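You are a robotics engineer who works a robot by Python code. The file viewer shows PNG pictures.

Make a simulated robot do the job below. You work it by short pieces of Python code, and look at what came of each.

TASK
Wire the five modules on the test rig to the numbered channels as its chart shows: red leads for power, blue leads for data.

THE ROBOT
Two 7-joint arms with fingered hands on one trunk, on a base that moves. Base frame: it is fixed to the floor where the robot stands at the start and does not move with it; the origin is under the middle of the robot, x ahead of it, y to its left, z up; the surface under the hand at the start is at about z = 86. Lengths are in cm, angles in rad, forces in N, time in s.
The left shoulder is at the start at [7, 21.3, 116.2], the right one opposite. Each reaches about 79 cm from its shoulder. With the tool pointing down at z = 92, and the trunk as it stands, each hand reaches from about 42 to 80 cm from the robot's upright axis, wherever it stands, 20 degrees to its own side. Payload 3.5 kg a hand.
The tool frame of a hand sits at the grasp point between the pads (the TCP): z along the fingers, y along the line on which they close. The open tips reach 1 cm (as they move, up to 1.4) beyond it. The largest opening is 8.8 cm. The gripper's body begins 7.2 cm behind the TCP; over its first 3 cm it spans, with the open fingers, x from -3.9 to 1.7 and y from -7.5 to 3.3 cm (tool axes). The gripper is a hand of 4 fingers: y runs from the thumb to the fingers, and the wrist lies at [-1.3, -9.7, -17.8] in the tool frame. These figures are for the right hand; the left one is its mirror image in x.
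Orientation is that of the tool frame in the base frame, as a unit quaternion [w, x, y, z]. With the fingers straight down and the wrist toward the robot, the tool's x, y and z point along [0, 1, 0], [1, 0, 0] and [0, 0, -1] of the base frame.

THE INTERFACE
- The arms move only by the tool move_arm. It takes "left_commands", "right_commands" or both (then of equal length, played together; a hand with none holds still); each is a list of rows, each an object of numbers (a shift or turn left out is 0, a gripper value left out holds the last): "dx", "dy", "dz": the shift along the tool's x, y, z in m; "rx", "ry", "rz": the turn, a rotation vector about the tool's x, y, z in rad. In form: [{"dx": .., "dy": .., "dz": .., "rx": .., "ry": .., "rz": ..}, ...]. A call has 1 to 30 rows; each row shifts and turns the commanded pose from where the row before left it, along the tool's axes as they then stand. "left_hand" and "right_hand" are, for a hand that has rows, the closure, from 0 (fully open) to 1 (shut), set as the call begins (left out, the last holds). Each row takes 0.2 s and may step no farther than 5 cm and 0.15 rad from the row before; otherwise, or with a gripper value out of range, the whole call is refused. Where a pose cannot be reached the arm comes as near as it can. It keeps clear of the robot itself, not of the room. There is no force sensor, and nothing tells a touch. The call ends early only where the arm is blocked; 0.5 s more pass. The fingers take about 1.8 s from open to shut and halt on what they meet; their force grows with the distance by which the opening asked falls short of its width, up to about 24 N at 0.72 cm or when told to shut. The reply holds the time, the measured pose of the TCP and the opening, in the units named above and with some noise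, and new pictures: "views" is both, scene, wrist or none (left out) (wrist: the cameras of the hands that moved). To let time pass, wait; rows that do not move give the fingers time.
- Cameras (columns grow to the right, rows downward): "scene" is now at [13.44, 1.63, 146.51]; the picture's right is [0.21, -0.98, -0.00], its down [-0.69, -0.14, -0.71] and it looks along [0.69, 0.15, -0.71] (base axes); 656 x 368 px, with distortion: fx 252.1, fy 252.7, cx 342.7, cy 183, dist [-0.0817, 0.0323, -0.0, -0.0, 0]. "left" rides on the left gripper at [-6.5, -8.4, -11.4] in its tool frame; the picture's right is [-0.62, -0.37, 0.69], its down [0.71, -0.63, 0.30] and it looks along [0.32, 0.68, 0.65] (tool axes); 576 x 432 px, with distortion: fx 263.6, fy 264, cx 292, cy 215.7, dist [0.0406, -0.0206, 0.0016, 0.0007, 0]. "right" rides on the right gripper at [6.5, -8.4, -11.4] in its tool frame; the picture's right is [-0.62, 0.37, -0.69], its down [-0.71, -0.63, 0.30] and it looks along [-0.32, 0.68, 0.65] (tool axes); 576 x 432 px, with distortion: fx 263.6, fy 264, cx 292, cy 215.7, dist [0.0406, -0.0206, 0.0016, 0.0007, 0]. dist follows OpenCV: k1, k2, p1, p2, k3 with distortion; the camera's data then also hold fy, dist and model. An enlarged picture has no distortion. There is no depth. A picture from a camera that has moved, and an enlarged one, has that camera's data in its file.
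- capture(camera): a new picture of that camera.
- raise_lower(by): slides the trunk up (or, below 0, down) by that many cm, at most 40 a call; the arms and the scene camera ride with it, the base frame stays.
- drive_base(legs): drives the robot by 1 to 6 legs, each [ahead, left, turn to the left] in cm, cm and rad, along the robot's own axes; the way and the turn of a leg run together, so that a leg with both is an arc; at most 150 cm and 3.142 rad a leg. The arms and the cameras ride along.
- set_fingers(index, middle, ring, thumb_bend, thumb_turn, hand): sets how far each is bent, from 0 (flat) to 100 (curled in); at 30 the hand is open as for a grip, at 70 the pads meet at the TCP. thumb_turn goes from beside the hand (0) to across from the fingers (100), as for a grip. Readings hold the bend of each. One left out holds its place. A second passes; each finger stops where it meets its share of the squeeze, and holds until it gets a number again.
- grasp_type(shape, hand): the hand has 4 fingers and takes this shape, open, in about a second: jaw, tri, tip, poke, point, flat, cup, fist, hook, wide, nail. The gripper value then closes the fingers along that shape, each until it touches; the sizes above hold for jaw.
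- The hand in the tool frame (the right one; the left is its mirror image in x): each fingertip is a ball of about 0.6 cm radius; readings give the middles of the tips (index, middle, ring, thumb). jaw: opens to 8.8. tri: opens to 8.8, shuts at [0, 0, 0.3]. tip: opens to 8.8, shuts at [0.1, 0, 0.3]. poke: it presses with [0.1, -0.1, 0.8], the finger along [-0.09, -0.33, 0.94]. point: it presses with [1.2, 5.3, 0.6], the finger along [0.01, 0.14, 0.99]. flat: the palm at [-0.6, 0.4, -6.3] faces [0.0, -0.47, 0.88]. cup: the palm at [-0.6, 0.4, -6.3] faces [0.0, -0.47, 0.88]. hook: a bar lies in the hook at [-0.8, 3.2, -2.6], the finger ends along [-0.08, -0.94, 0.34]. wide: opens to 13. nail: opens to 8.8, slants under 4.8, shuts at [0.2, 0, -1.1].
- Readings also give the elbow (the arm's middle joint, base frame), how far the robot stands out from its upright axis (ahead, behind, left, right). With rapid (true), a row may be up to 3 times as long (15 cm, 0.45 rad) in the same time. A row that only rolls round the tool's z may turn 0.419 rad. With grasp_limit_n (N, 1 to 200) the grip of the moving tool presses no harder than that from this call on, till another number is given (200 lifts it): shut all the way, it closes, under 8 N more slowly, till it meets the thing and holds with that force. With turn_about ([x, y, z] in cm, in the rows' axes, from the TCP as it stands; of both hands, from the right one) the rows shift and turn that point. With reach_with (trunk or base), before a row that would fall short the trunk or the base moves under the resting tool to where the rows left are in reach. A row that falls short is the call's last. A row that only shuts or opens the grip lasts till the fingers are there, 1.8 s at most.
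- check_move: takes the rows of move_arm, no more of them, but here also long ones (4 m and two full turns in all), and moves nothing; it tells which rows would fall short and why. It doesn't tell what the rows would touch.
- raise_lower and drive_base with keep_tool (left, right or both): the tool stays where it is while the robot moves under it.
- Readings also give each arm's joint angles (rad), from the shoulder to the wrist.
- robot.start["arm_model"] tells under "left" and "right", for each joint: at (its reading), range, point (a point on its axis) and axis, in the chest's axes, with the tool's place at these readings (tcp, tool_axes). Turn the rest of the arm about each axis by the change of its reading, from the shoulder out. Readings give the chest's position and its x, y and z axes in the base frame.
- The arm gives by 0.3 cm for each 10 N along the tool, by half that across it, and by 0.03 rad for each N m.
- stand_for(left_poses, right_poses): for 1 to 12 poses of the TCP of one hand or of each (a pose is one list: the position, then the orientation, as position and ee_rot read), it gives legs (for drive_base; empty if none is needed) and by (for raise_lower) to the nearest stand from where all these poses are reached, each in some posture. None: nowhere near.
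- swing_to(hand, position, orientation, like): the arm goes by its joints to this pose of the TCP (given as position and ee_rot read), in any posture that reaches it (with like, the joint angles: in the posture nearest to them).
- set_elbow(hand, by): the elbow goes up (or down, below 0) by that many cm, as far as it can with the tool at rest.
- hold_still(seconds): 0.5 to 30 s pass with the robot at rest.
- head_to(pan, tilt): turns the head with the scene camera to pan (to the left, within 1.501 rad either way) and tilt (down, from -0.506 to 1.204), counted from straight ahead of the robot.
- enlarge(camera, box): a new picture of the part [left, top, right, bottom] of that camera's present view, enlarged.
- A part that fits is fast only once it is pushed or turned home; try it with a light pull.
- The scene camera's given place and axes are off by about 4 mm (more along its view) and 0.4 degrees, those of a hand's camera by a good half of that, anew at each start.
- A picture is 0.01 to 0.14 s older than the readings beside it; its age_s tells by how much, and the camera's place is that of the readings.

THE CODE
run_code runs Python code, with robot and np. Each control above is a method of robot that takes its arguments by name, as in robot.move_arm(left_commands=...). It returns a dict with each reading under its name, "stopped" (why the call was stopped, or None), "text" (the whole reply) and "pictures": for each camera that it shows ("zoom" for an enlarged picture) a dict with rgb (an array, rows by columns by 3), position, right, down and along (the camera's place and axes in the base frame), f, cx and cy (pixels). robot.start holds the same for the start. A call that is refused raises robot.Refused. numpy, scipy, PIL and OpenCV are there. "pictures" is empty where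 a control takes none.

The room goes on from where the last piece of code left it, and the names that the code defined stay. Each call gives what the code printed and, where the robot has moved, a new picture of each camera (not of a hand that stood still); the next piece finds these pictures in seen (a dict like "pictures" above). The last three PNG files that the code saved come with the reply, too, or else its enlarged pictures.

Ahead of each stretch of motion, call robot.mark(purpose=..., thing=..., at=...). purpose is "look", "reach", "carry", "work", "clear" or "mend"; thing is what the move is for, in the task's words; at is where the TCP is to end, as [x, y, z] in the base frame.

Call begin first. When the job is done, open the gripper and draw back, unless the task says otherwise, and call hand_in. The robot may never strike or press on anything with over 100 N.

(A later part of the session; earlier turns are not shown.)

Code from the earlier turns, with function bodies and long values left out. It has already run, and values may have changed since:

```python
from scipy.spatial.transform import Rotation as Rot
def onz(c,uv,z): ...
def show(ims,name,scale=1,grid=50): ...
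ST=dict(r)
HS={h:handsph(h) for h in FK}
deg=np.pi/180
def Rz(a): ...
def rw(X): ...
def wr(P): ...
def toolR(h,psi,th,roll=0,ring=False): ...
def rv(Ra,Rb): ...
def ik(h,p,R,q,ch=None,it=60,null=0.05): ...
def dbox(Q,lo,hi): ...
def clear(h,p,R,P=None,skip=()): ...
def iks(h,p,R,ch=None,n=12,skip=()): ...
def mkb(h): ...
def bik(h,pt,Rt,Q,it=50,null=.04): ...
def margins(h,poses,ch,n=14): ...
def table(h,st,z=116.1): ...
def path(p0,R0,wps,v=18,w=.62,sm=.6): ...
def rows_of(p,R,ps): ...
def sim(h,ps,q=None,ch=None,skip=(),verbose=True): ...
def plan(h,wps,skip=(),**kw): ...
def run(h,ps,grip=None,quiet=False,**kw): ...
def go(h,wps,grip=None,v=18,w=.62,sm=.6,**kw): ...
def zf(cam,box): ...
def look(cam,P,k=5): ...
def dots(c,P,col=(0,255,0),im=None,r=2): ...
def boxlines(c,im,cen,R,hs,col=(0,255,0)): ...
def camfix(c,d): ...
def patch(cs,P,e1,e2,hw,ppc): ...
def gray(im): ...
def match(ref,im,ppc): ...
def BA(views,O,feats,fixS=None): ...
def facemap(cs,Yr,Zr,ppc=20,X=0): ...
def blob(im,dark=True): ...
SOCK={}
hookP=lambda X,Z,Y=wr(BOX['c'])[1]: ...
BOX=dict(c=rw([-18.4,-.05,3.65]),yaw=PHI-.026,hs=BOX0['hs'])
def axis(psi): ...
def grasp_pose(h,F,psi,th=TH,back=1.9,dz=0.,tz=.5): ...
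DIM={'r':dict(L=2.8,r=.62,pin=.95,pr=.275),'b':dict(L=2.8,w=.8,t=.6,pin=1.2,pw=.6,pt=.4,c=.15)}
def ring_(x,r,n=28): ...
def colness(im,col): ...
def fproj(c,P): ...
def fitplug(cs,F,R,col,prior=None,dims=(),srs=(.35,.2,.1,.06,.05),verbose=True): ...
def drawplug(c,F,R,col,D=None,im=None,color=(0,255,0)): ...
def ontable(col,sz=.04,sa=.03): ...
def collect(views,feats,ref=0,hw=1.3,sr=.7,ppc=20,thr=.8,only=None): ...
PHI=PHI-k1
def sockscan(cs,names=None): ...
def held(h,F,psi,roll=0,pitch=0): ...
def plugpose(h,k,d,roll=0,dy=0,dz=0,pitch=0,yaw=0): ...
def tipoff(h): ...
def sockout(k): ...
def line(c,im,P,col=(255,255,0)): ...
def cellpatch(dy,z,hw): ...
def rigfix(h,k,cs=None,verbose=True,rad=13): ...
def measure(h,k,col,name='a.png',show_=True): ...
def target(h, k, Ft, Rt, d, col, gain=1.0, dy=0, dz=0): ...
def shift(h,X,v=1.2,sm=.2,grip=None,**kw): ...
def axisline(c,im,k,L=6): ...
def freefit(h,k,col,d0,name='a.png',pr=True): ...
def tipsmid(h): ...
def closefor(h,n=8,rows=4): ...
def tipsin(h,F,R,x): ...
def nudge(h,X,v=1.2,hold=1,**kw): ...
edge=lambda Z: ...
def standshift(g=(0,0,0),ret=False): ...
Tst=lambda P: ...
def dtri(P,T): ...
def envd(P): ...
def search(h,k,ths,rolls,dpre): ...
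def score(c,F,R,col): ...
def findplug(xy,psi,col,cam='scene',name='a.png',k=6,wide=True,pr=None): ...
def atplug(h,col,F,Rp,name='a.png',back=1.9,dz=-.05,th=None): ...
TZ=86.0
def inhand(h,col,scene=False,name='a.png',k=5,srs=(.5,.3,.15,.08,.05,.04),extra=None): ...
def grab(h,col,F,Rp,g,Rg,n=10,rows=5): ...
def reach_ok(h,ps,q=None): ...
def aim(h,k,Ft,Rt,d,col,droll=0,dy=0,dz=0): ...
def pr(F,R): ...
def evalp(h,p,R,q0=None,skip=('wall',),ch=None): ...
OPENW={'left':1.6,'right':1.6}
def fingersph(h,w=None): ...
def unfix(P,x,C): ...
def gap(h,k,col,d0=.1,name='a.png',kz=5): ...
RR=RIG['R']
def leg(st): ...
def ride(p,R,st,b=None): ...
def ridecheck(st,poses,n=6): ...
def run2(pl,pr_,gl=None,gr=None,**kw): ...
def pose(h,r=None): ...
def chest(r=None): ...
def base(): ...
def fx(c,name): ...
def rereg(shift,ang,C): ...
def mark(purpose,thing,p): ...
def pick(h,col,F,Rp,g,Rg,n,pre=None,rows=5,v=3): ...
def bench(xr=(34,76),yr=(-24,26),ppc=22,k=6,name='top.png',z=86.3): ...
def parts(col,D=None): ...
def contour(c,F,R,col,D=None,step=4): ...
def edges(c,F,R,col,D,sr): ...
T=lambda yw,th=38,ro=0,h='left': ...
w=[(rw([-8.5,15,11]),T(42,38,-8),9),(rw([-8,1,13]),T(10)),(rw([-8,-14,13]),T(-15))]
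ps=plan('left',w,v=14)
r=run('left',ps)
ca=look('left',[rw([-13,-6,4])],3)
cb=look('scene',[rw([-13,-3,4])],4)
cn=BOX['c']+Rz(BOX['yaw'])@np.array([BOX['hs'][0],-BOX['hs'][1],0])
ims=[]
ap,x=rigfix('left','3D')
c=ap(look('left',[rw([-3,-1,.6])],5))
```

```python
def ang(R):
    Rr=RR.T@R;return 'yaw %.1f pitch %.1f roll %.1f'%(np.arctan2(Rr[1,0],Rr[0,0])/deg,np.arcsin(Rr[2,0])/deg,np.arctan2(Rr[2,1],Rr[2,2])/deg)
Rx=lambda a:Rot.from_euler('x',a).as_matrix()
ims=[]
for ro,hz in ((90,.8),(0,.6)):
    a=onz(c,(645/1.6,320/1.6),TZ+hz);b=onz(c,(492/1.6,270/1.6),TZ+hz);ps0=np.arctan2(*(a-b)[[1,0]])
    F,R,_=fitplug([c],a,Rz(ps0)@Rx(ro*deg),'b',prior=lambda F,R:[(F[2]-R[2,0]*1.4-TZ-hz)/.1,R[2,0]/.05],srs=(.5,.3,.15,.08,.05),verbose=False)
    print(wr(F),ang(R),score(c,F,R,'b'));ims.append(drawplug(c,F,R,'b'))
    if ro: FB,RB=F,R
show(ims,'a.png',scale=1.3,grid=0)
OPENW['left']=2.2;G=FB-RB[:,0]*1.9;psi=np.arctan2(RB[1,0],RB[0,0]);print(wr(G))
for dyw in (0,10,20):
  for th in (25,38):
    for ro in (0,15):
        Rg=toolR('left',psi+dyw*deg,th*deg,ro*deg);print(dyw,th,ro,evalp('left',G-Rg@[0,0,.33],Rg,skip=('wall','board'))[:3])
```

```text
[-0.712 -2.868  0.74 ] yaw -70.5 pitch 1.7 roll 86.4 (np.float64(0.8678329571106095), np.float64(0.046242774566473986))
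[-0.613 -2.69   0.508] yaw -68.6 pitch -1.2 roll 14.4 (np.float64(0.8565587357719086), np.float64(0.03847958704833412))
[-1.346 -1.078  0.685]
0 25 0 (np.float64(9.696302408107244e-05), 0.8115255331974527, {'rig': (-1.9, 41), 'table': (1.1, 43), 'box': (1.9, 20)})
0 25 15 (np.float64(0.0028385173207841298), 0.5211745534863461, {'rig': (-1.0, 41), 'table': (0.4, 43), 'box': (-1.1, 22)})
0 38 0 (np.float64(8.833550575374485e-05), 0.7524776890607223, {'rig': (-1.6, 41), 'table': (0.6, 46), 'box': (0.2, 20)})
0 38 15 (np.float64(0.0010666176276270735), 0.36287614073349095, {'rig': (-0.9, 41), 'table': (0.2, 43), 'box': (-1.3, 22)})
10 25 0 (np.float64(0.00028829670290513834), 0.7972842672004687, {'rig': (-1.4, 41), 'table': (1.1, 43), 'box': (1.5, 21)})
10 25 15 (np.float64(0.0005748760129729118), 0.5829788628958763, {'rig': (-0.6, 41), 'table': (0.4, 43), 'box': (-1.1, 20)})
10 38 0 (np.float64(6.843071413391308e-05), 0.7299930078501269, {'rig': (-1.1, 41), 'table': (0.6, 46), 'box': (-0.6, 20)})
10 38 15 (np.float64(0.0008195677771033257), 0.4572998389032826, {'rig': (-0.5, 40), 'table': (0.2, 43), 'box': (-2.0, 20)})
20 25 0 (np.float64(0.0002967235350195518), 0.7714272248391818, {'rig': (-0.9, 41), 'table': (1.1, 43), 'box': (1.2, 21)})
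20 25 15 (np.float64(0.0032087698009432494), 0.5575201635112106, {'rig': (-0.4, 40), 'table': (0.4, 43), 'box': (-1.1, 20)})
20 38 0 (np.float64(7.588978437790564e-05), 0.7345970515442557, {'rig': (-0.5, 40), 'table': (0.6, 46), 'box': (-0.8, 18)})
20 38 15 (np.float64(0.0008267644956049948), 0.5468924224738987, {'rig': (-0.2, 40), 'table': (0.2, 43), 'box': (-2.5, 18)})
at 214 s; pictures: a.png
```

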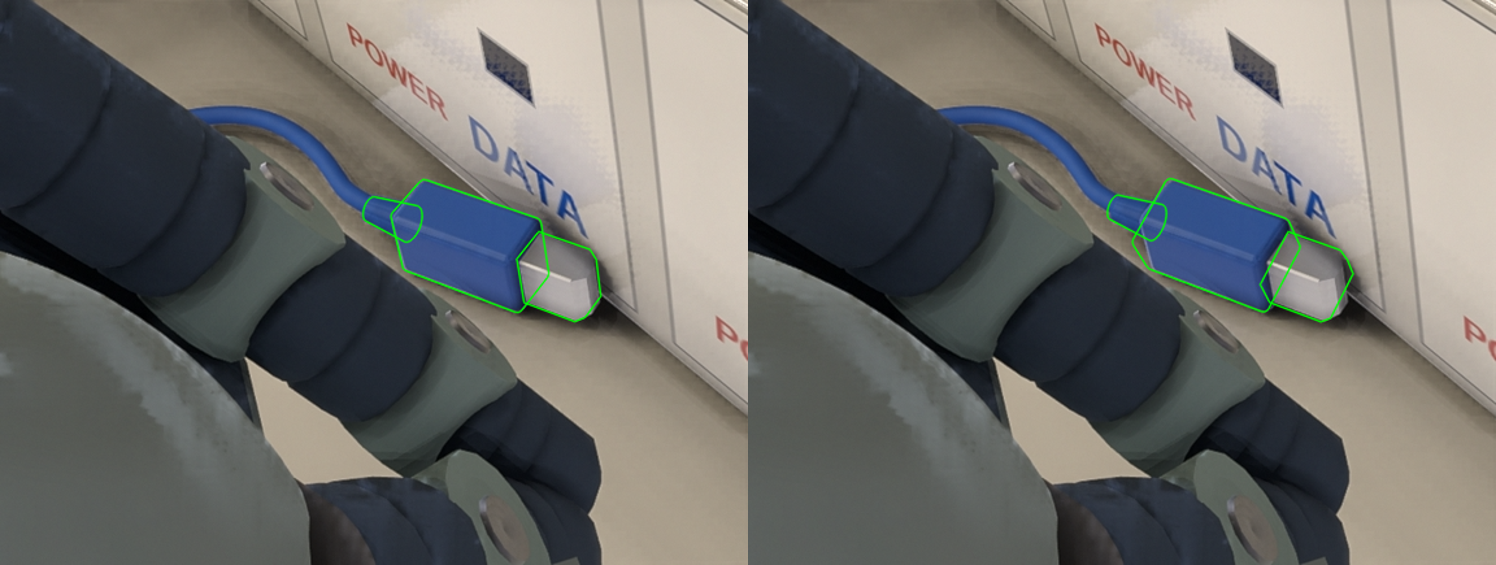

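```python
OPENW['left']=2.8
for yw in (-70,-50,-30,-10,10):
    print('yaw',yw)
    for X in (-3.5,-4.5,-6,-8):
        o=[]
        for Y in (4,0,-3,-6,-9,-12,-15):
            Rg=T(yw,36);cl_=clear('left',rw([X,Y,.55])-Rg@[0,0,.33],Rg,None,('wall','board','table'));o.append('%5.1f'%min(v[0] for v in cl_.values()))
        print('  X',X,' '.join(o))
print(HS['left'][:24].round(1).tolist())
```

```text
yaw -70
  X -3.5   0.2  -1.0  -0.9  -0.8  -0.8  -0.6   0.2
  X -4.5   0.7  -1.1  -1.4  -1.4  -1.4  -1.3  -0.0
  X -6   0.6  -1.4  -1.4  -1.4  -1.4  -1.4  -0.2
  X -8  -0.6  -2.2  -2.2  -2.2  -2.2  -1.7  -0.1
yaw -50
  X -3.5  -1.0  -1.4  -1.4  -1.4  -1.4  -0.1   1.4
  X -4.5  -1.0  -1.4  -1.4  -1.4  -1.4  -0.1   2.4
  X -6  -1.6  -2.2  -2.2  -2.2  -2.1  -0.0   2.4
  X -8  -1.6  -2.5  -2.4  -2.3  -2.2  -0.1   2.5
yaw -30
  X -3.5  -1.4  -1.4  -1.4  -0.9   0.3   2.3   2.3
  X -4.5  -1.8  -1.7  -1.6  -1.5   0.3   2.7   3.3
  X -6  -2.2  -2.2  -2.2  -2.2  -0.6   1.8   4.2
  X -8  -2.9  -3.2  -3.2  -3.2  -1.2   0.7   3.6
yaw -10
  X -3.5  -1.4  -1.4  -0.9   0.8   2.5   3.2   3.2
  X -4.5  -1.4  -1.4  -1.2   0.2   1.7   3.5   4.2
  X -6  -2.2  -2.2  -2.2  -1.3   0.3   2.7   5.6
  X -8  -3.2  -3.2  -3.2  -2.1  -0.5   2.5   5.5
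yaw 10
  X -3.5  -0.8  -0.2   1.5   1.5   1.5   1.5   1.5
  X -4.5  -0.9  -0.3   0.6   1.2   2.5   2.5   2.5
  X -6  -1.5  -1.4  -0.8  -0.3   1.8   4.0   4.0
  X -8  -3.0  -2.9  -2.8  -1.4   1.3   3.3   5.9
[[1.3, -9.7, -17.8, 4.3], [1.3, -7.0, -14.2, 2.8], [-1.9, -5.7, -12.5, 1.0], [-1.9, -4.9, -11.5, 1.0], [-1.6, -4.6, -13.3, 1.0], [-1.6, -3.8, -12.3, 1.0], [-0.7, -3.7, -14.0, 1.0], [-0.7, -2.9, -13.0, 1.0], [0.5, -3.2, -14.4, 1.0], [0.5, -2.5, -13.3, 1.0], [2.0, -3.2, -14.4, 1.0], [2.0, -2.5, -13.3, 1.0], [3.3, -3.7, -14.0, 1.0], [3.3, -2.9, -13.0, 1.0], [4.1, -4.6, -13.3, 1.0], [4.1, -3.8, -12.3, 1.0], [4.5, -5.7, -12.5, 1.0], [4.5, -4.9, -11.5, 1.0], [4.1, -6.8, -11.7, 1.0], [4.1, -6.1, -10.6, 1.0], [3.3, -7.7, -11.0, 1.0], [3.3, -7.0, -10.0, 1.0], [2.0, -8.2, -10.6, 1.0], [2.0, -7.4, -9.6, 1.0]]
at 214 s; pictures: none, as the robot has not moved
```

```python
OPENW['left']=.2
Gp=FB-RB[:,0]*2.0;Gr=wr(Gp);print(Gr)
def tipat(P,R): return P-R@[0,-.1,.27]
for yw,th,ro in ((-8,38,0),(-4,38,0),(0,40,0),(-8,36,-10),(-4,38,-15),(0,40,-20)):
    Rg=T(yw,th,ro);print(yw,th,ro,[ {k:v for k,v in evalp('left',tipat(rw([X,Y,Z]),Rg),Rg,skip=('wall','board','table'))[2].items()} for X,Y,Z in ((-1.15,-1,1.95),(-3.4,-2.5,1.7))],evalp('left',tipat(rw([-1.15,-1,1.95]),Rg),Rg)[:2])
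```

```text
[-1.379 -0.983  0.682]
-8 38 0 [{'rig': (1.1, 40), 'box': (0.3, 17)}, {'rig': (3.4, 40), 'box': (-0.2, 17)}] (np.float64(0.000798404363870721), 0.5655430151858089)
-4 38 0 [{'rig': (1.2, 40), 'box': (0.5, 17)}, {'rig': (3.5, 40), 'box': (-0.0, 17)}] (np.float64(0.000828333619913779), 0.5312213885310523)
0 40 0 [{'rig': (1.2, 43), 'box': (0.4, 17)}, {'rig': (3.4, 43), 'box': (0.1, 30)}] (np.float64(0.0009373548334241772), 0.48805092915429116)
-8 36 -10 [{'rig': (1.0, 40), 'box': (1.5, 17)}, {'rig': (3.3, 40), 'box': (0.6, 19)}] (np.float64(0.0005209691564137693), 0.7027982736701567)
-4 38 -15 [{'rig': (1.2, 40), 'box': (1.4, 17)}, {'rig': (3.4, 40), 'box': (0.7, 19)}] (np.float64(0.0005975076657020188), 0.7310125080092671)
0 40 -20 [{'rig': (1.2, 43), 'box': (1.3, 17)}, {'rig': (3.4, 43), 'box': (0.5, 30)}] (np.float64(0.0007270204508227038), 0.7429465938151393)
at 214 s; pictures: none, as the robot has not moved
```

```python
Rg=T(-4,36,-14);off=x[:3].copy()
P=lambda X,Y,Z:tipat(rw([X,Y,Z])-off,Rg)
w=[(P(-2.6,-2.5,6.5),Rg,12),(P(-1.2,-1.2,3.3),Rg,6),(P(-1.1,-1.2,2.05),Rg,2.5)]
ps=plan('left',w,skip=('wall',),sm=.4)
mark('mend','blue plug standing on its side at the rig',P(-3,-1.9,1.75))
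run('left',ps,grip=1.0,grasp_limit_n=5)
c=look('left',[rw([-1.5,-1.5,1.2])],4);show([c],'b.png',scale=1.3)
run('left',path(*pose('left'),[(P(-2.2,-1.5,2.1),Rg),(P(-3.0,-1.9,1.75),Rg)],v=2.5,sm=.3))
c=look('left',[rw([-3,-2,.8])],3);show([c],'a.png',scale=1.5)
```

```text
sim rows 14 err 0.00 margin 0.34 q [1.92 0.38 0.2  1.58 0.81 0.19 1.87] elbow [ 52.   2. 129.] {'rig': (0.9, 36, 13), 'board': (21.8, 9, 9), 'table': (1.4, 46, 13), 'box': (1.9, 17, 13)}
check: every row is in reach
left fingertips at the last pose, as now bent (base frame): [[74.9, 4.6, 88.1], [71.3, 4.8, 91.8], [69.9, 4.4, 91.4], [74.6, 4.1, 88.1]]
t 217.3 left [74.74  4.55 88.63] err [-0.02  0.11  0.3 ] [ 0.1 -0.2  0.4] open 0.01 q [1.94 0.34 0.13 1.6  0.75 0.18 1.91] chest z 122.14
t 218.7 left [72.88  3.52 88.14] err [-0.06 -0.03  0.11] [-0.1 -0.2 -0.4] open 0.01 q [1.94 0.32 0.16 1.66 0.79 0.2  1.97] chest z 122.16
at 219 s; pictures: scene, left, b.png, a.png
```

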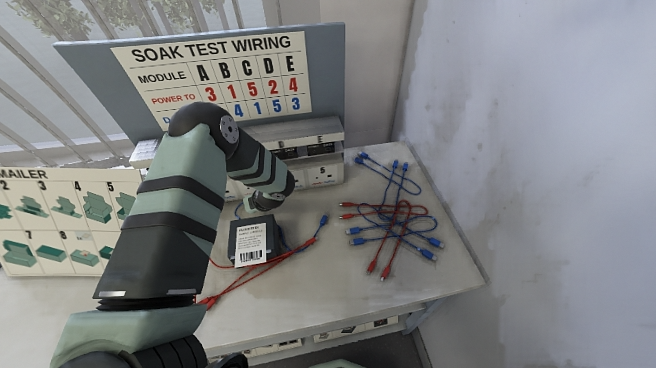

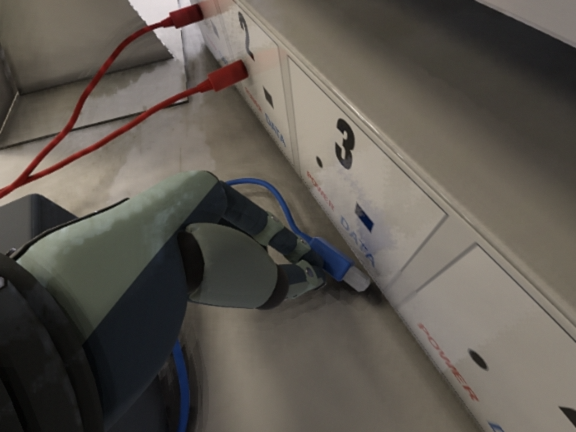

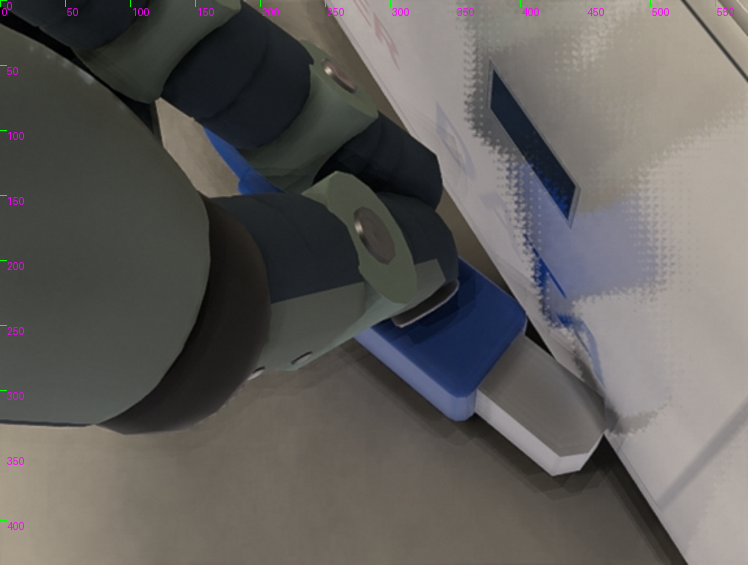

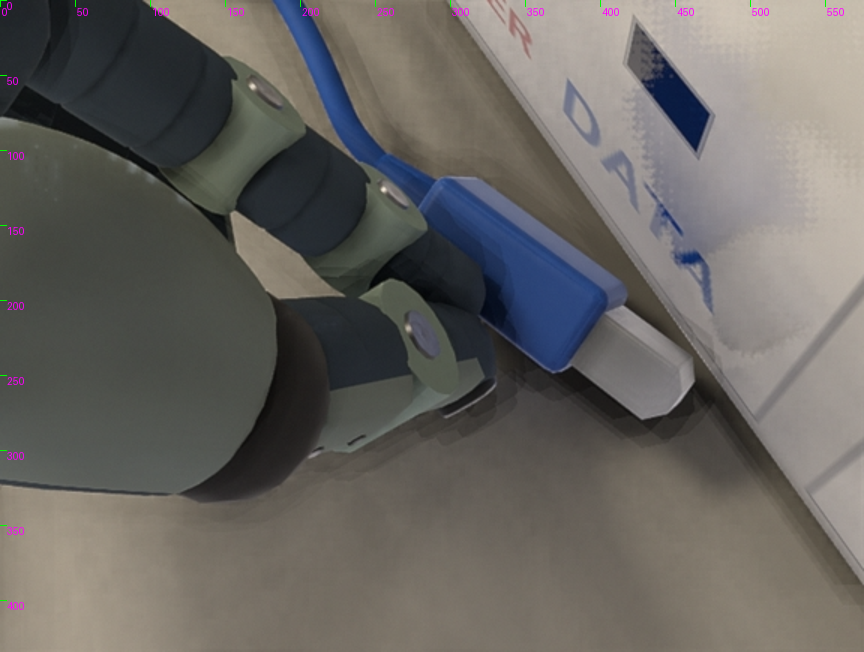

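```python
def cost(c,F,R,col):
    E=edges(c,F,R,col,DIM[col],4);ps_=parts(col);n=len(contour(c,F,R,col)[0])
    if not E: return 0
    X=np.array([ps_[k][a]*(1-t)+ps_[k][b]*t for (k,a,b,t,n_),_ in E]);N=np.array([o[0][4] for o in E]);T_=np.array([o[1] for o in E])
    z=((fproj(c,X@R.T+F)-T_)*N).sum(1);return float(np.exp(-z*z/2).sum())
ap,x=rigfix('left','3D');c=ap(look('left',[rw([-2,-2,.8])],5))
a=None;res_=[]
c3=ap(look('left',[rw([-3,-2,.8])],3))
a=onz(c3,(592/1.5,335/1.5),TZ+.9);b=onz(c3,(440/1.5,200/1.5),TZ+.9);ps0=np.arctan2(*(a-b)[[1,0]])
for ro in (-60,-30,0,30,60,90):
    F,R,_=fitplug([c],a,Rz(ps0)@Rx(ro*deg),'b',prior=lambda F,R:[(F[2]-R[2,0]*1.4-TZ-.9)/.2,R[2,0]/.1],srs=(.4,.25,.15,.08,.05),verbose=False)
    res_.append((cost(c,F,R,'b'),F,R));print(ro,round(res_[-1][0]),wr(F).round(2),ang(R))
_,F,R=max(res_,key=lambda o:o[0]);p,Rc=pose('left');print('tips',wr(np.array(ST['left_fingertips'])[[0,3]]@Rc.T+p+x[:3]));tipsin('left',F,R,x)
show([drawplug(c,F,R,'b'),c['rgb']],'a.png',scale=1.3,grid=0)
```

```text
rigfix n 18 shift(rig) [-0.021  0.052  0.015] rot [ 0.031 -0.023 -0.044] resid [0.02 0.01 0.   0.   0.   0.03 0.02 0.   0.01 0.01 0.02 0.   0.   0.02 0.04 0.02 0.01 0.01]
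-60 27 [-0.67 -4.21  0.81] yaw -69.7 pitch -0.1 roll -49.6
-30 44 [-1.26 -3.07  0.71] yaw -70.9 pitch -4.1 roll -67.6
0 57 [-1.19 -3.08  0.92] yaw -69.8 pitch -0.9 roll -57.6
30 31 [-0.95 -3.38  0.57] yaw -71.6 pitch -3.8 roll 24.7
60 35 [-0.71 -3.71  0.75] yaw -69.2 pitch 0.2 roll 46.1
90 21 [-0.69 -4.47  0.79] yaw -70.4 pitch -0.8 roll 122.9
tips [[-2.753 -1.897  1.948]
 [-3.195 -2.511  1.819]]
 tips in plug frame [[-1.67, -1.41, -0.36], [-1.24, -1.64, -0.95]]
at 219 s; pictures: a.png
```

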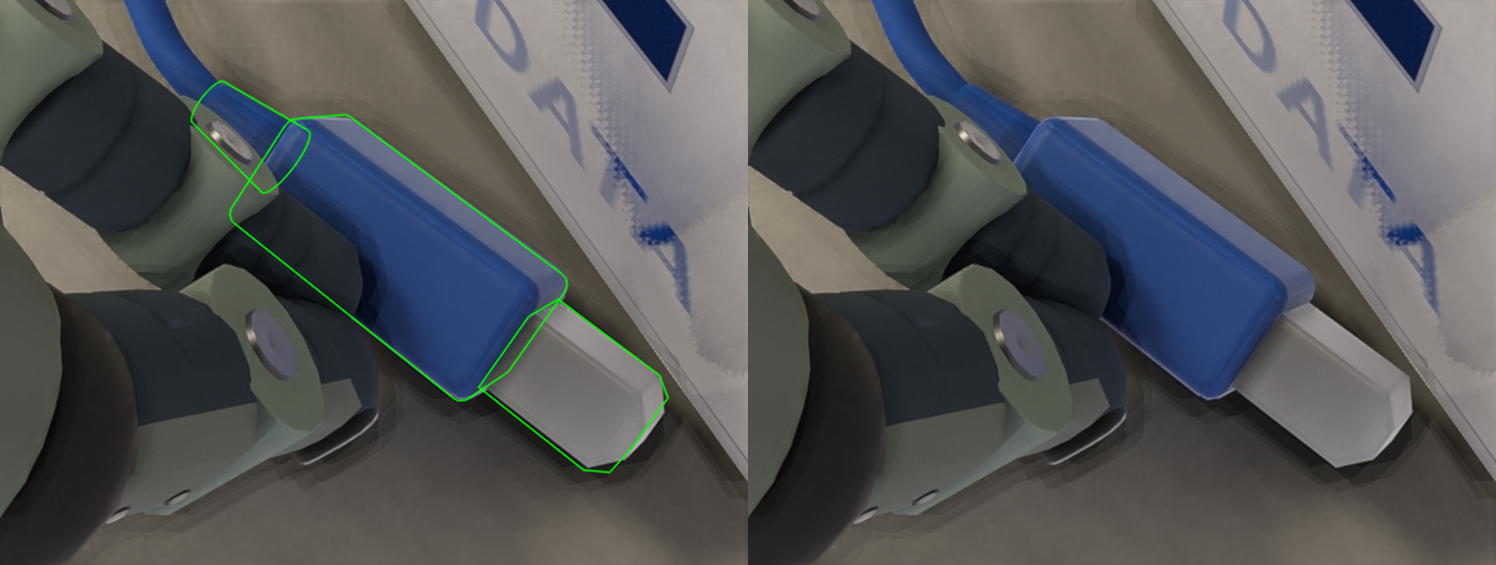

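```python
p,Rc=pose('left')
w=[(p+RR@[-.55,-.2,-.45],Rc,1.5),(p+RR@[-1.3,-.5,-.55],Rc,2.5)]
print(clear('left',*w[-1][:2]))
run('left',path(p,Rc,w,sm=.3))
ap,x=rigfix('left','3D',verbose=False);c=ap(look('left',[rw([-2.5,-2.3,.7])],5))
def bestfit(c,F,psi,col='b',rolls=(-30,0,30,90),hz=.7,dyaws=(0,),sz=.2,sp=.1):
    res_=[]
    for ro in rolls:
      for dy_ in dyaws:
        G=F-axis(psi)*1.4;a=psi+dy_*deg
        F_,R,_=fitplug([c],G+axis(a)*1.4,Rz(a)@Rx(ro*deg),col,prior=lambda F,R:[(F[2]-R[2,0]*1.4-TZ-hz)/sz,R[2,0]/sp],srs=(.6,.4,.25,.15,.08,.05),verbose=False)
        res_.append((cost(c,F_,R,col),F_,R))
    s,F,R=max(res_,key=lambda o:o[0]);print(' bestfit',[round(o[0]) for o in res_],wr(F).round(2),ang(R));return F,R
F,R=bestfit(c,rw([-1.7,-3.3,.6]),PHI-70*deg)
show([drawplug(c,F,R,'b'),c['rgb']],'a.png',scale=1.3,grid=0)
```

```text
{'rig': (4.2, 36), 'board': (23.1, 9), 'table': (0.6, 46), 'wall': (50.2, 0), 'box': (0.1, 30)}
t 220.3 left [71.77  2.91 87.07] err [ 0.13  0.02 -0.52] [ 0.2  0.7 -0. ] open 0.01 q [1.93 0.31 0.17 1.69 0.8  0.22 2.01] chest z 122.23
 bestfit [146, 45, 55, 116] [-0.8  -2.79  0.59] yaw -67.6 pitch -6.9 roll -59.0
at 220 s; pictures: scene, left, a.png
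```

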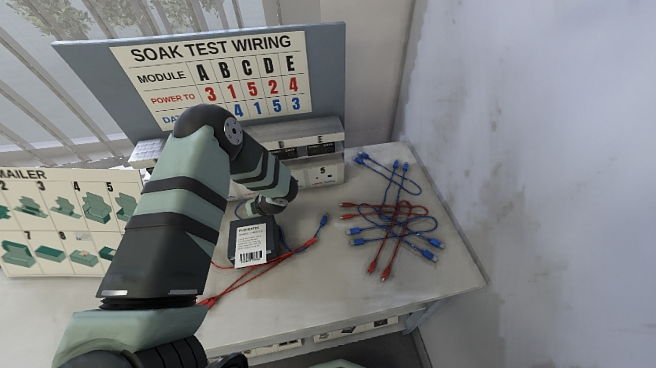

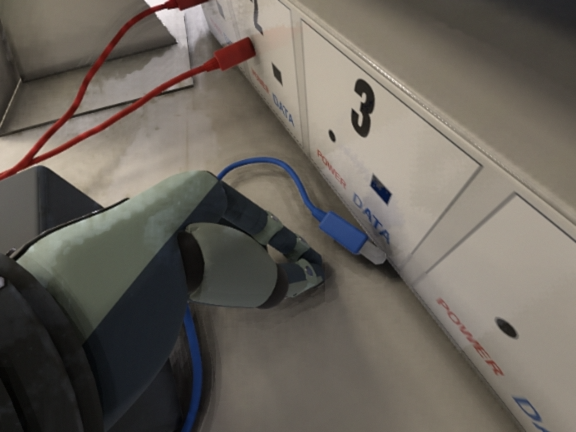

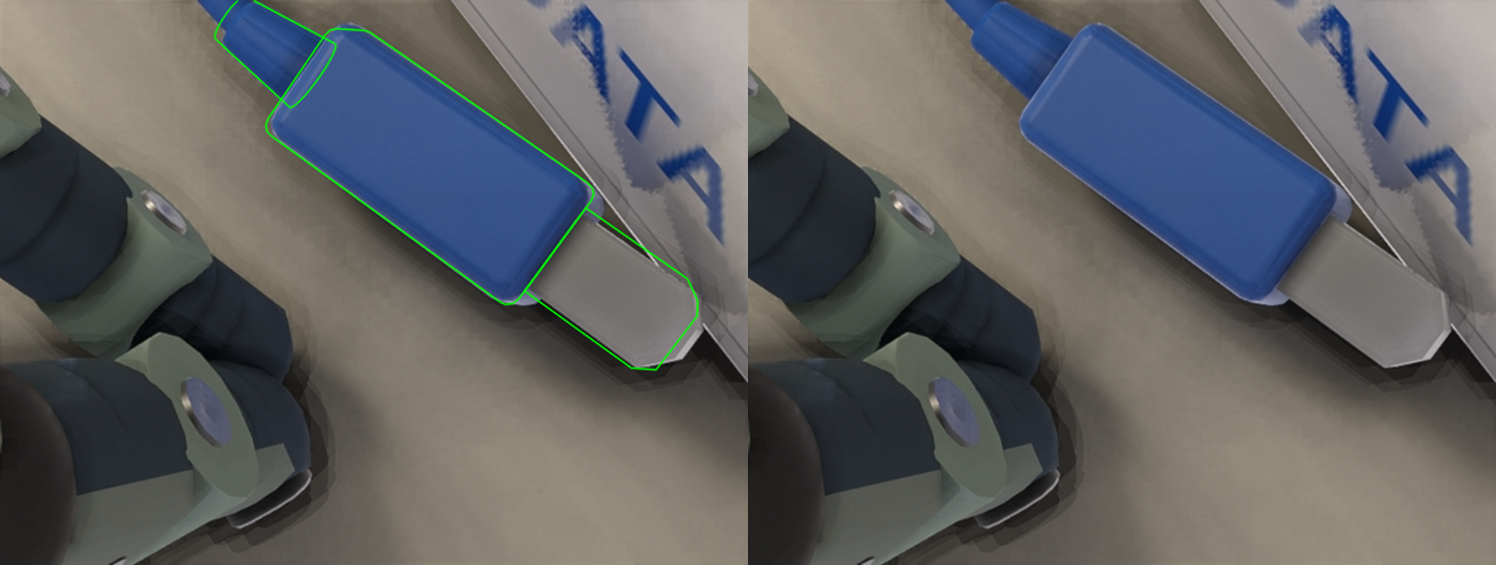

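```python
c0=ap(robot.capture(camera='left')['pictures']['left'])
for uv in [(322,217),(306,200),(296,178),(275,161),(250,160),(225,172),(188,315),(197,360),(193,410)]: print(uv,wr(onz(c0,uv,TZ+.4)).round(1),end='; ')
F,R=bestfit(c,rw([-.75,-2.85,.7]),PHI-70*deg,rolls=(90,-90),hz=.8,sz=.05,sp=.03);FB,RB=F,R
OPENW['left']=1.2
for k in ('3D','4D','5D','CD','DD','ED'):
  for th in (36,45):
    Rg=T(0,th,-90);o=[]
    for d in (4.0,1.7):
        g=rw(SOCK[k]+[-d,0,0])-Rg@[0,0,.33];s=iks('left',g,Rg,n=8,skip=('wall',))
        o.append((s[0][0],s[0][4],s[0][2].round(1)) if s else None)
    print(k,th,o[0][:2] if o[0] else None,o[1])
```

```text
(322, 217) [-1.8  0.3  0.3]; (306, 200) [-2.   2.   0.3]; (296, 178) [-1.7  4.   0.3]; (275, 161) [-2.3  6.3  0.3]; (250, 160) [-3.9  7.5  0.3]; (225, 172) [-6.   7.5  0.3]; (188, 315) [-11.6  -1.2   0.3]; (197, 360) [-11.8  -3.6   0.3]; (193, 410) [-12.6  -5.6   0.3];  bestfit [118, 120] [-0.88 -2.86  0.68] yaw -70.7 pitch -0.4 roll -75.3
3D 36 (0.82, {'rig': (3.6, 36), 'board': (3.8, 49), 'table': (1.7, 41), 'box': (-0.2, 30)}) (0.92, {'rig': (1.3, 36), 'board': (2.8, 49), 'table': (1.7, 41), 'box': (0.3, 13)}, array([ 1.8,  1.3,  0.5,  1.6, -0.2, -0.2,  1.5]))
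3D 45 (0.72, {'rig': (4.1, 43), 'board': (5.7, 49), 'table': (1.7, 41), 'box': (-1.0, 30)}) (0.81, {'rig': (1.8, 43), 'board': (4.9, 49), 'table': (1.7, 41), 'box': (-0.6, 11)}, array([ 1.4,  1.4,  1.1,  1.7, -0. ,  0. ,  1.5]))
4D 36 (0.66, {'rig': (3.6, 36), 'board': (8.2, 51), 'table': (1.7, 41), 'box': (-1.0, 11)}) (0.88, {'rig': (1.3, 36), 'board': (7.7, 51), 'table': (1.7, 41), 'box': (0.2, 13)}, array([1.1, 1.2, 1.5, 1.6, 0.1, 0.1, 1.4]))
4D 45 (0.7, {'rig': (4.1, 43), 'board': (9.9, 51), 'table': (1.7, 41), 'box': (-1.0, 9)}) (0.74, {'rig': (1.8, 43), 'board': (8.6, 51), 'table': (1.7, 41), 'box': (-0.5, 11)}, array([0.8, 1.2, 1.8, 1.7, 0.2, 0.3, 1.4]))
5D 36 (0.48, {'rig': (3.6, 36), 'board': (10.4, 53), 'table': (1.7, 41), 'box': (4.4, 0)}) (0.55, {'rig': (1.3, 36), 'board': (22.2, 50), 'table': (1.7, 41), 'box': (4.4, 0)}, array([ 1.8,  0.2, -0.1,  1.5, -0.6,  0.4,  2.5]))
5D 45 (0.82, {'rig': (4.1, 43), 'board': (15.0, 53), 'table': (1.7, 41), 'box': (5.6, 0)}) (0.92, {'rig': (1.8, 43), 'board': (12.6, 53), 'table': (1.7, 41), 'box': (5.6, 0)}, array([1.5, 0.8, 1. , 1.6, 0.1, 0.4, 1.8]))
CD 36 (0.63, {'rig': (4.0, 43), 'board': (6.5, 0), 'table': (13.2, 41), 'box': (7.1, 32)}) (0.73, {'rig': (1.7, 43), 'board': (5.5, 0), 'table': (13.2, 41), 'box': (8.2, 32)}, array([ 2.1,  1.6,  0.9,  1.8,  0.5, -0.2,  1.4]))
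CD 45 (0.49, {'rig': (4.1, 43), 'board': (6.6, 36), 'table': (13.2, 41), 'box': (7.0, 32)}) (0.62, {'rig': (1.8, 43), 'board': (7.1, 36), 'table': (13.2, 41), 'box': (7.9, 32)}, array([1.3, 1.6, 1.6, 1.9, 0.4, 0. , 1.5]))
DD 36 (0.57, {'rig': (4.0, 43), 'board': (12.5, 50), 'table': (13.2, 41), 'box': (7.6, 32)}) (0.67, {'rig': (1.7, 43), 'board': (11.8, 50), 'table': (13.2, 41), 'box': (8.7, 32)}, array([2.3, 1.1, 0.3, 1.8, 0. , 0. , 1.8]))
DD 45 (0.49, {'rig': (4.1, 43), 'board': (15.8, 50), 'table': (13.2, 41), 'box': (7.8, 32)}) (0.6, {'rig': (1.8, 43), 'board': (15.4, 49), 'table': (13.2, 41), 'box': (8.7, 32)}, array([ 2.3,  0.5, -0.2,  1.9, -0.5,  0.3,  2.3]))
ED 36 (0.57, {'rig': (4.0, 43), 'board': (23.6, 49), 'table': (13.2, 41), 'box': (12.7, 9)}) (0.78, {'rig': (1.7, 43), 'board': (12.7, 52), 'table': (13.2, 41), 'box': (13.0, 9)}, array([1.6, 1. , 1.3, 1.7, 0.4, 0.2, 1.7]))
ED 45 (0.64, {'rig': (4.1, 43), 'board': (12.0, 53), 'table': (13.2, 41), 'box': (13.5, 9)}) (0.66, {'rig': (1.8, 43), 'board': (11.1, 53), 'table': (13.2, 41), 'box': (13.6, 9)}, array([1.2, 1. , 1.9, 1.8, 0.7, 0.5, 1.7]))
at 220 s; pictures: none, as the robot has not moved
```

```python
OPENW['left']=.2
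def bestR(P,yws,ths,ros,h='left',skip=('wall','table'),off=(0,-.1,.27)):
    o=[]
    for yw in yws:
        for th in ths:
            for ro in ros:
                Rg=T(yw,th,ro,h);cl_=clear(h,P-Rg@np.array(off),Rg,None,skip);o.append((min(v[0] for v in cl_.values()),yw,th,ro,cl_))
    return sorted(o,key=lambda o:-o[0])
for Pq in ([-.85,2.4,.7],[-1,.3,.7],[-2.4,-3,.7],[-3.6,-8,.7],[-5,-13,.7]):
    print(Pq,[o[:4] for o in bestR(rw(Pq),(-20,-12,-4,4),(26,30,34),(-20,-10))[:4]])
```

```text
[-0.85, 2.4, 0.7] [(0.6, -12, 34, -20), (0.6, -12, 34, -10), (0.4, -20, 34, -10), (0.4, -4, 34, -10)]
[-1, 0.3, 0.7] [(0.7, -12, 34, -20), (0.7, -12, 34, -10), (0.5, -20, 34, -20), (0.5, -20, 34, -10)]
[-2.4, -3, 0.7] [(1.6, -20, 26, -10), (1.6, -20, 30, -20), (1.2, -12, 30, -20), (1.0, 4, 34, -10)]
[-3.6, -8, 0.7] [(2.2, -20, 26, -10), (2.2, 4, 34, -10), (2.1, -12, 26, -10), (2.1, -12, 30, -10)]
[-5, -13, 0.7] [(3.9, -4, 34, -10), (3.8, -20, 26, -10), (3.8, 4, 34, -20), (3.7, -12, 30, -10)]
at 220 s; pictures: none, as the robot has not moved
```

```python
off=x[:3].copy();p,Rc=pose('left')
W=lambda X,Y,Z,yw,th,ro,v:(tipat(rw([X,Y,Z])-off,T(yw,th,ro)),T(yw,th,ro),v)
w=[W(-3.3,-.5,3.2,-8,34,-15,6),W(-1.0,2.4,2.6,-12,33,-15,6),W(-.9,2.3,.75,-12,33,-15,3),W(-1.05,.2,.75,-12,33,-15,3),W(-2.5,-3,.72,-14,29,-13,3.5)]
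ps=plan('left',w,skip=('wall',),sm=.4)
mark('mend','blue plug standing on its side at the rig',w[-1][0])
run('left',ps)
show([look('left',[rw([-3,-4.5,.8])],3)],'a.png',scale=1.5)
```

```text
sim rows 20 err 0.00 margin 0.66 q [1.94 0.41 0.2  1.61 0.74 0.19 1.63] elbow [ 52.   3. 129.] {'rig': (0.6, 40, 9), 'board': (17.2, 10, 7), 'table': (0.2, 46, 10), 'box': (0.1, 30, 0)}
check: every row is in reach
left fingertips at the last pose, as now bent (base frame): [[73.7, 2.7, 87.0], [70.5, 3.6, 91.0], [68.8, 3.7, 90.9], [73.2, 2.1, 87.0]]
t 225.3 left [73.44  2.4  87.08] err [-0.03 -0.33  0.07] [ 0.1 -0.2  0.1] open 0.01 q [1.96 0.34 0.12 1.64 0.66 0.17 1.69] chest z 122.14
at 225 s; pictures: scene, left, a.png
```

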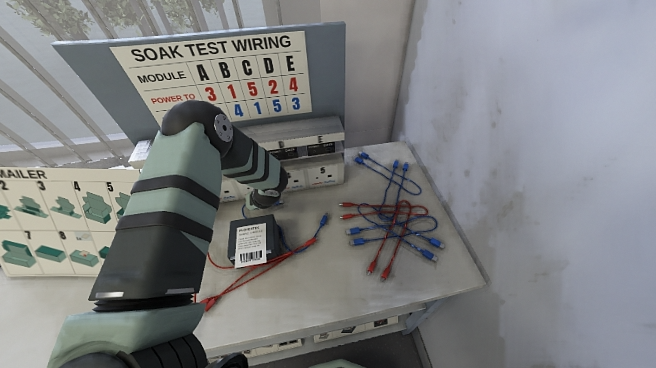

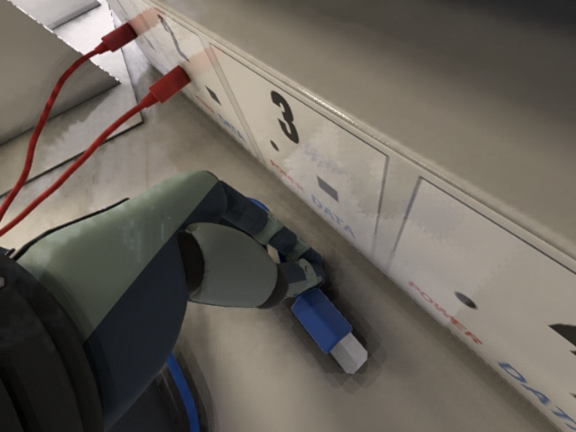

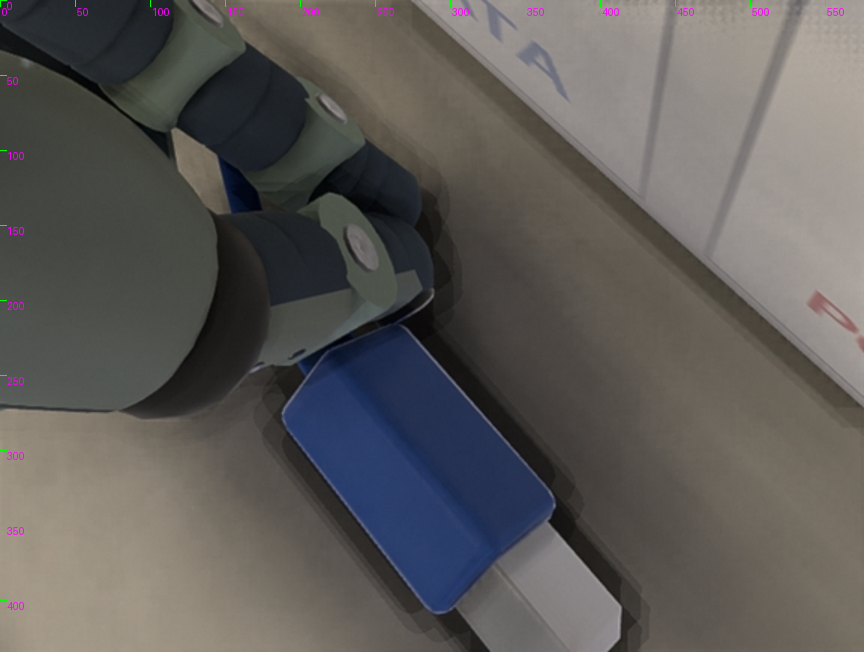

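```python
w=[W(-3.7,-7.5,.7,-12,30,-11,5),W(-5,-12.5,.7,-12,32,-10,5),W(-4.6,-12.0,4.0,-25,34,-5,7)]
ps=plan('left',w,skip=('wall',),sm=.3)
mark('mend','blue plug standing on its side at the rig',w[-1][0])
run('left',ps)
show([look('left',[rw([-6,-15.5,.8])],3)],'a.png',scale=1.5)
```

```text
sim rows 14 err 0.00 margin 0.52 q [1.95 0.16 0.29 1.69 0.91 0.27 1.75] elbow [ 51.  -5. 130.] {'rig': (1.9, 36, 0), 'board': (23.0, 11, 0), 'table': (0.4, 46, 8), 'box': (1.1, 19, 1)}
check: every row is in reach
left fingertips at the last pose, as now bent (base frame): [[72.6, -6.1, 90.2], [69.1, -5.1, 94.0], [67.5, -4.7, 93.7], [72.0, -6.7, 90.2]]
t 228.5 left [72.11 -6.28 90.47] err [-0.18  0.16  0.17] [-0.  -0.2 -0.1] open 0.01 q [1.98 0.09 0.21 1.72 0.84 0.25 1.82] chest z 122.14
at 229 s; pictures: scene, left, a.png
```

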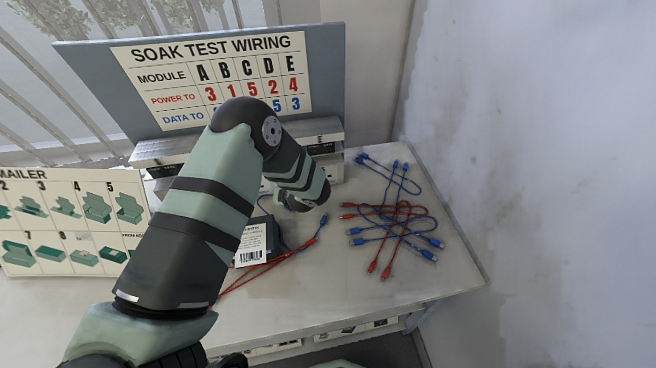

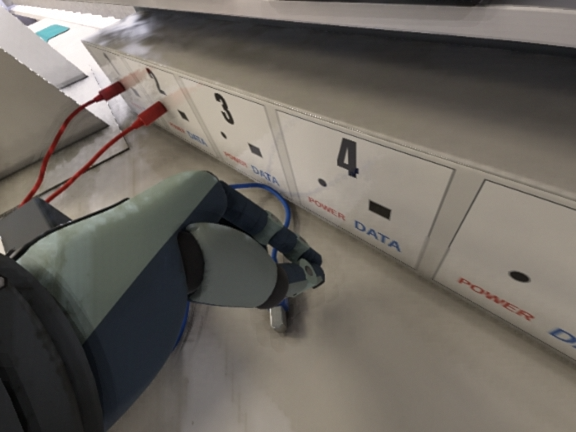

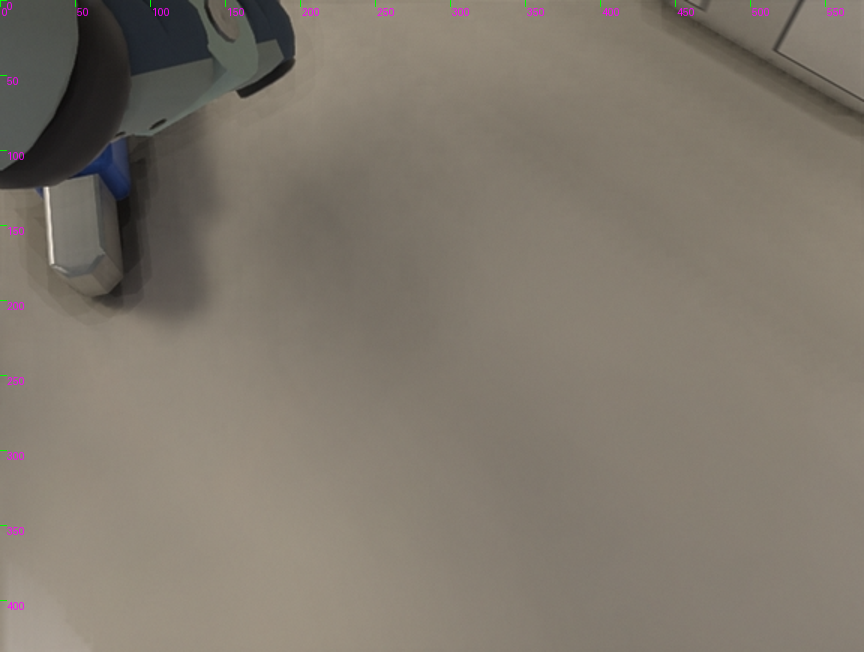

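```python
c0=fx(robot.capture(camera='left')['pictures']['left'],'left')
a=onz(c0,(279,329),TZ+.8);b=onz(c0,(277,309),TZ+.9);psi=np.arctan2(*(a-b)[[1,0]]);print(wr(a),wr(b),(psi-PHI)/deg)
Gp=wr(a-axis(psi)*2.8);print(Gp)
print([o[:4] for o in bestR(rw([Gp[0],Gp[1],1.7]),(-45,-40,-30),(22,26,30),(-10,0))[:8]])
w=[W(Gp[0]+.5,Gp[1]+.5,4.6,-42,25,-3,6)]
ps=plan('left',w,skip=('wall',));mark('mend','blue plug standing on its side',w[-1][0])
run('left',ps,grip=.93)
ap,x=rigfix('left','4P',verbose=False);c=ap(look('left',[rw([Gp[0],Gp[1],.8])],4))
F,R=bestfit(c,a-axis(psi)*1.3,psi,rolls=(90,60,120),hz=.8,sz=.08,sp=.04)
show([drawplug(c,F,R,'b'),c['rgb']],'a.png',scale=1.3,grid=0)
```

```text
[ -8.41  -11.421   0.71 ] [ -7.601 -10.5     0.81 ] -131.3257052845223
[-6.561 -9.318  0.71 ]
[(1.6, -45, 22, -10), (1.4, -40, 22, -10), (1.2, -30, 22, -10), (1.2, -30, 22, 0), (1.0, -45, 22, 0), (1.0, -40, 22, 0), (0.9, -45, 26, -10), (0.9, -40, 26, -10)]
sim rows 6 err 0.00 margin 0.51 q [2.09 0.24 0.13 1.86 0.66 0.37 1.35] elbow [ 50.  -1. 134.] {'rig': (4.2, 40, 0), 'board': (25.5, 13, 5), 'table': (4.0, 46, 0), 'box': (2.8, 31, 2)}
check: every row is in reach
left fingertips at the last pose, as now bent (base frame): [[71.1, -3.4, 90.7], [68.5, -1.9, 94.9], [67.2, -1.1, 94.9], [70.3, -3.7, 90.6]]
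t 230.2 left [70.61 -3.48 90.83] err [ 0.01 -0.06 -0.09] [-0.3 -0.  -0. ] open 0.67 q [2.09 0.17 0.06 1.87 0.59 0.35 1.41] chest z 122.33
 bestfit [76, 85, 76] [ -7.83 -10.7    0.69] yaw -130.9 pitch -0.9 roll 80.2
at 230 s; pictures: scene, left, a.png
```

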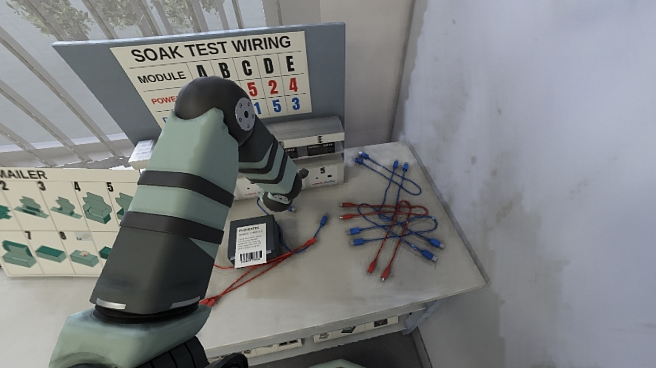

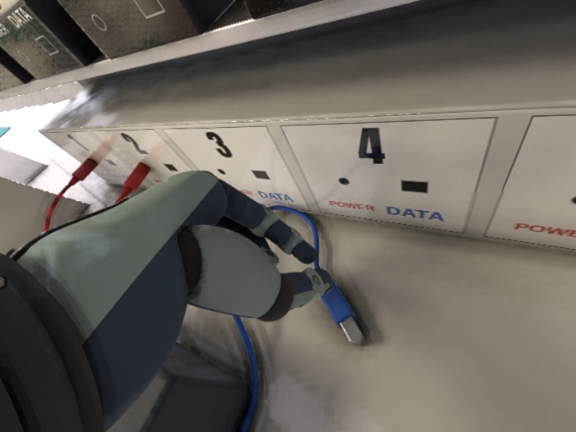

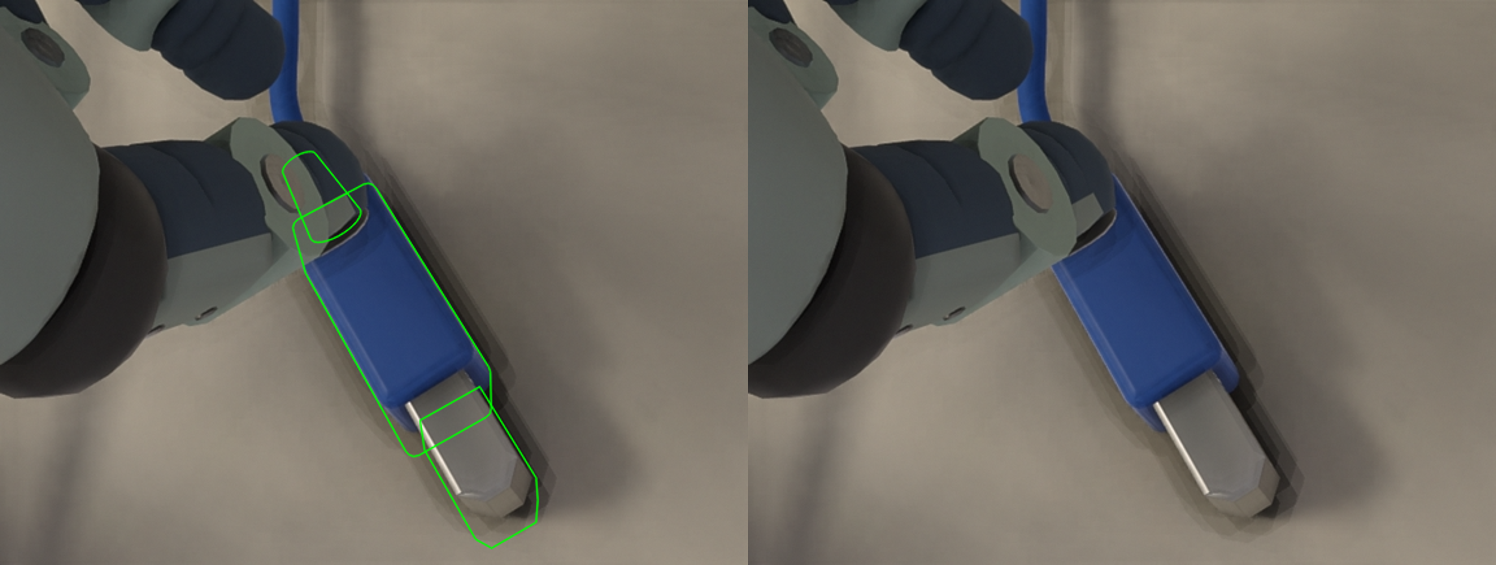

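```python
F,R=bestfit(c,F-R[:,0]*.4,np.arctan2(R[1,0],R[0,0]),rolls=(90,),hz=.8,sz=.08,sp=.04);FB,RB=F,R;psi=np.arctan2(R[1,0],R[0,0])
OPENW['left']=2.2;G=F-R[:,0]*1.6;print(wr(G))
for o in bestR(G,(-131,-120,-110),(30,36,42),(-8,0,8,16),off=(0,0,.33))[:12]:
    Rg=T(*o[1:4]);q=np.array(ST['left_joint angles'])
    for p_,R_ in path(*pose('left'),[(G-Rg@[0,0,.33],Rg)],v=20,w=1.5): q,e,P=ik('left',p_,R_,q,it=25,null=.1)
    print(o[:4],evalp('left',G-Rg@[0,0,.33],Rg,q0=q))
show([drawplug(c,F,R,'b')],'a.png',scale=1,grid=0)
```

```text
bestfit [74] [ -7.62 -10.53   0.72] yaw -131.0 pitch -0.2 roll 95.2
[-6.569 -9.322  0.729]
(1.6, -110, 30, -8) (np.float64(5.8888761815802766e-05), 0.787728927797312, {'rig': (1.6, 32), 'board': (10.1, 49), 'table': (0.7, 46), 'box': (2.5, 23)}, array([ 1.911,  0.533, -0.264,  1.476, -0.678,  0.003, -0.053]))
(1.5, -110, 36, -8) (np.float64(8.797551421658325e-05), 0.6963429612236499, {'rig': (1.5, 32), 'board': (8.2, 49), 'table': (0.4, 46), 'box': (2.3, 23)}, array([ 1.856,  0.597, -0.236,  1.41 , -0.77 , -0.037, -0.022]))
(1.4, -120, 30, 0) (np.float64(0.00023304119697369896), 0.579226002008825, {'rig': (1.4, 32), 'board': (7.9, 49), 'table': (1.1, 46), 'box': (2.3, 25)}, array([ 1.829,  0.553, -0.305,  1.389, -0.887,  0.018, -0.22 ]))
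(1.4, -120, 42, 8) (np.float64(0.00156333104242458), 0.316577693825836, {'rig': (1.4, 32), 'board': (4.4, 50), 'table': (0.6, 43), 'box': (1.4, 24)}, array([ 1.608,  0.692, -0.175,  1.164, -1.15 ,  0.001, -0.193]))
(1.4, -110, 42, -8) (np.float64(0.00018105269593013293), 0.6106220711691318, {'rig': (1.4, 32), 'board': (6.7, 49), 'table': (0.0, 46), 'box': (2.1, 22)}, array([ 1.788,  0.659, -0.19 ,  1.334, -0.855, -0.079,  0.019]))
(1.3, -131, 30, 16) (np.float64(0.002572502880392903), 0.2529787205934726, {'rig': (1.7, 32), 'board': (4.7, 49), 'table': (0.3, 43), 'box': (1.3, 26)}, array([ 1.627,  0.633, -0.273,  1.182, -1.213,  0.075, -0.441]))
(1.3, -131, 36, 16) (np.float64(0.0031615730458497636), 0.2111341722480653, {'rig': (1.3, 32), 'board': (3.6, 50), 'table': (0.3, 43), 'box': (1.9, 26)}, array([ 1.518,  0.701, -0.141,  1.014, -1.255, -0.049, -0.337]))
(1.2, -131, 30, 8) (np.float64(0.001015989775409433), 0.3857036485300296, {'rig': (1.2, 32), 'board': (5.9, 49), 'table': (0.7, 43), 'box': (2.6, 24)}, array([ 1.705,  0.614, -0.269,  1.211, -1.08 , -0.051, -0.357]))
(1.2, -120, 36, 0) (np.float64(0.0004048846272483359), 0.5079617017044384, {'rig': (1.2, 32), 'board': (6.5, 49), 'table': (0.7, 46), 'box': (2.4, 24)}, array([ 1.759,  0.623, -0.243,  1.288, -0.958, -0.058, -0.168]))
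(1.1, -110, 30, 0) (np.float64(0.00014405127271256167), 0.6515952221064879, {'rig': (2.2, 32), 'board': (9.3, 49), 'table': (1.1, 46), 'box': (1.1, 23)}, array([ 1.879,  0.511, -0.329,  1.531, -0.814,  0.199, -0.14 ]))
(1.0, -120, 36, 8) (np.float64(0.0010891499125919345), 0.3731359185452303, {'rig': (1.7, 32), 'board': (5.4, 49), 'table': (0.6, 43), 'box': (1.0, 24)}, array([ 1.703,  0.624, -0.277,  1.294, -1.093,  0.094, -0.263]))
(1.0, -120, 42, 0) (np.float64(0.0006699589653426864), 0.44084831445217154, {'rig': (1.0, 32), 'board': (5.1, 50), 'table': (0.4, 46), 'box': (2.5, 24)}, array([ 1.669,  0.691, -0.152,  1.172, -1.025, -0.138, -0.103]))
at 230 s; pictures: a.png
```

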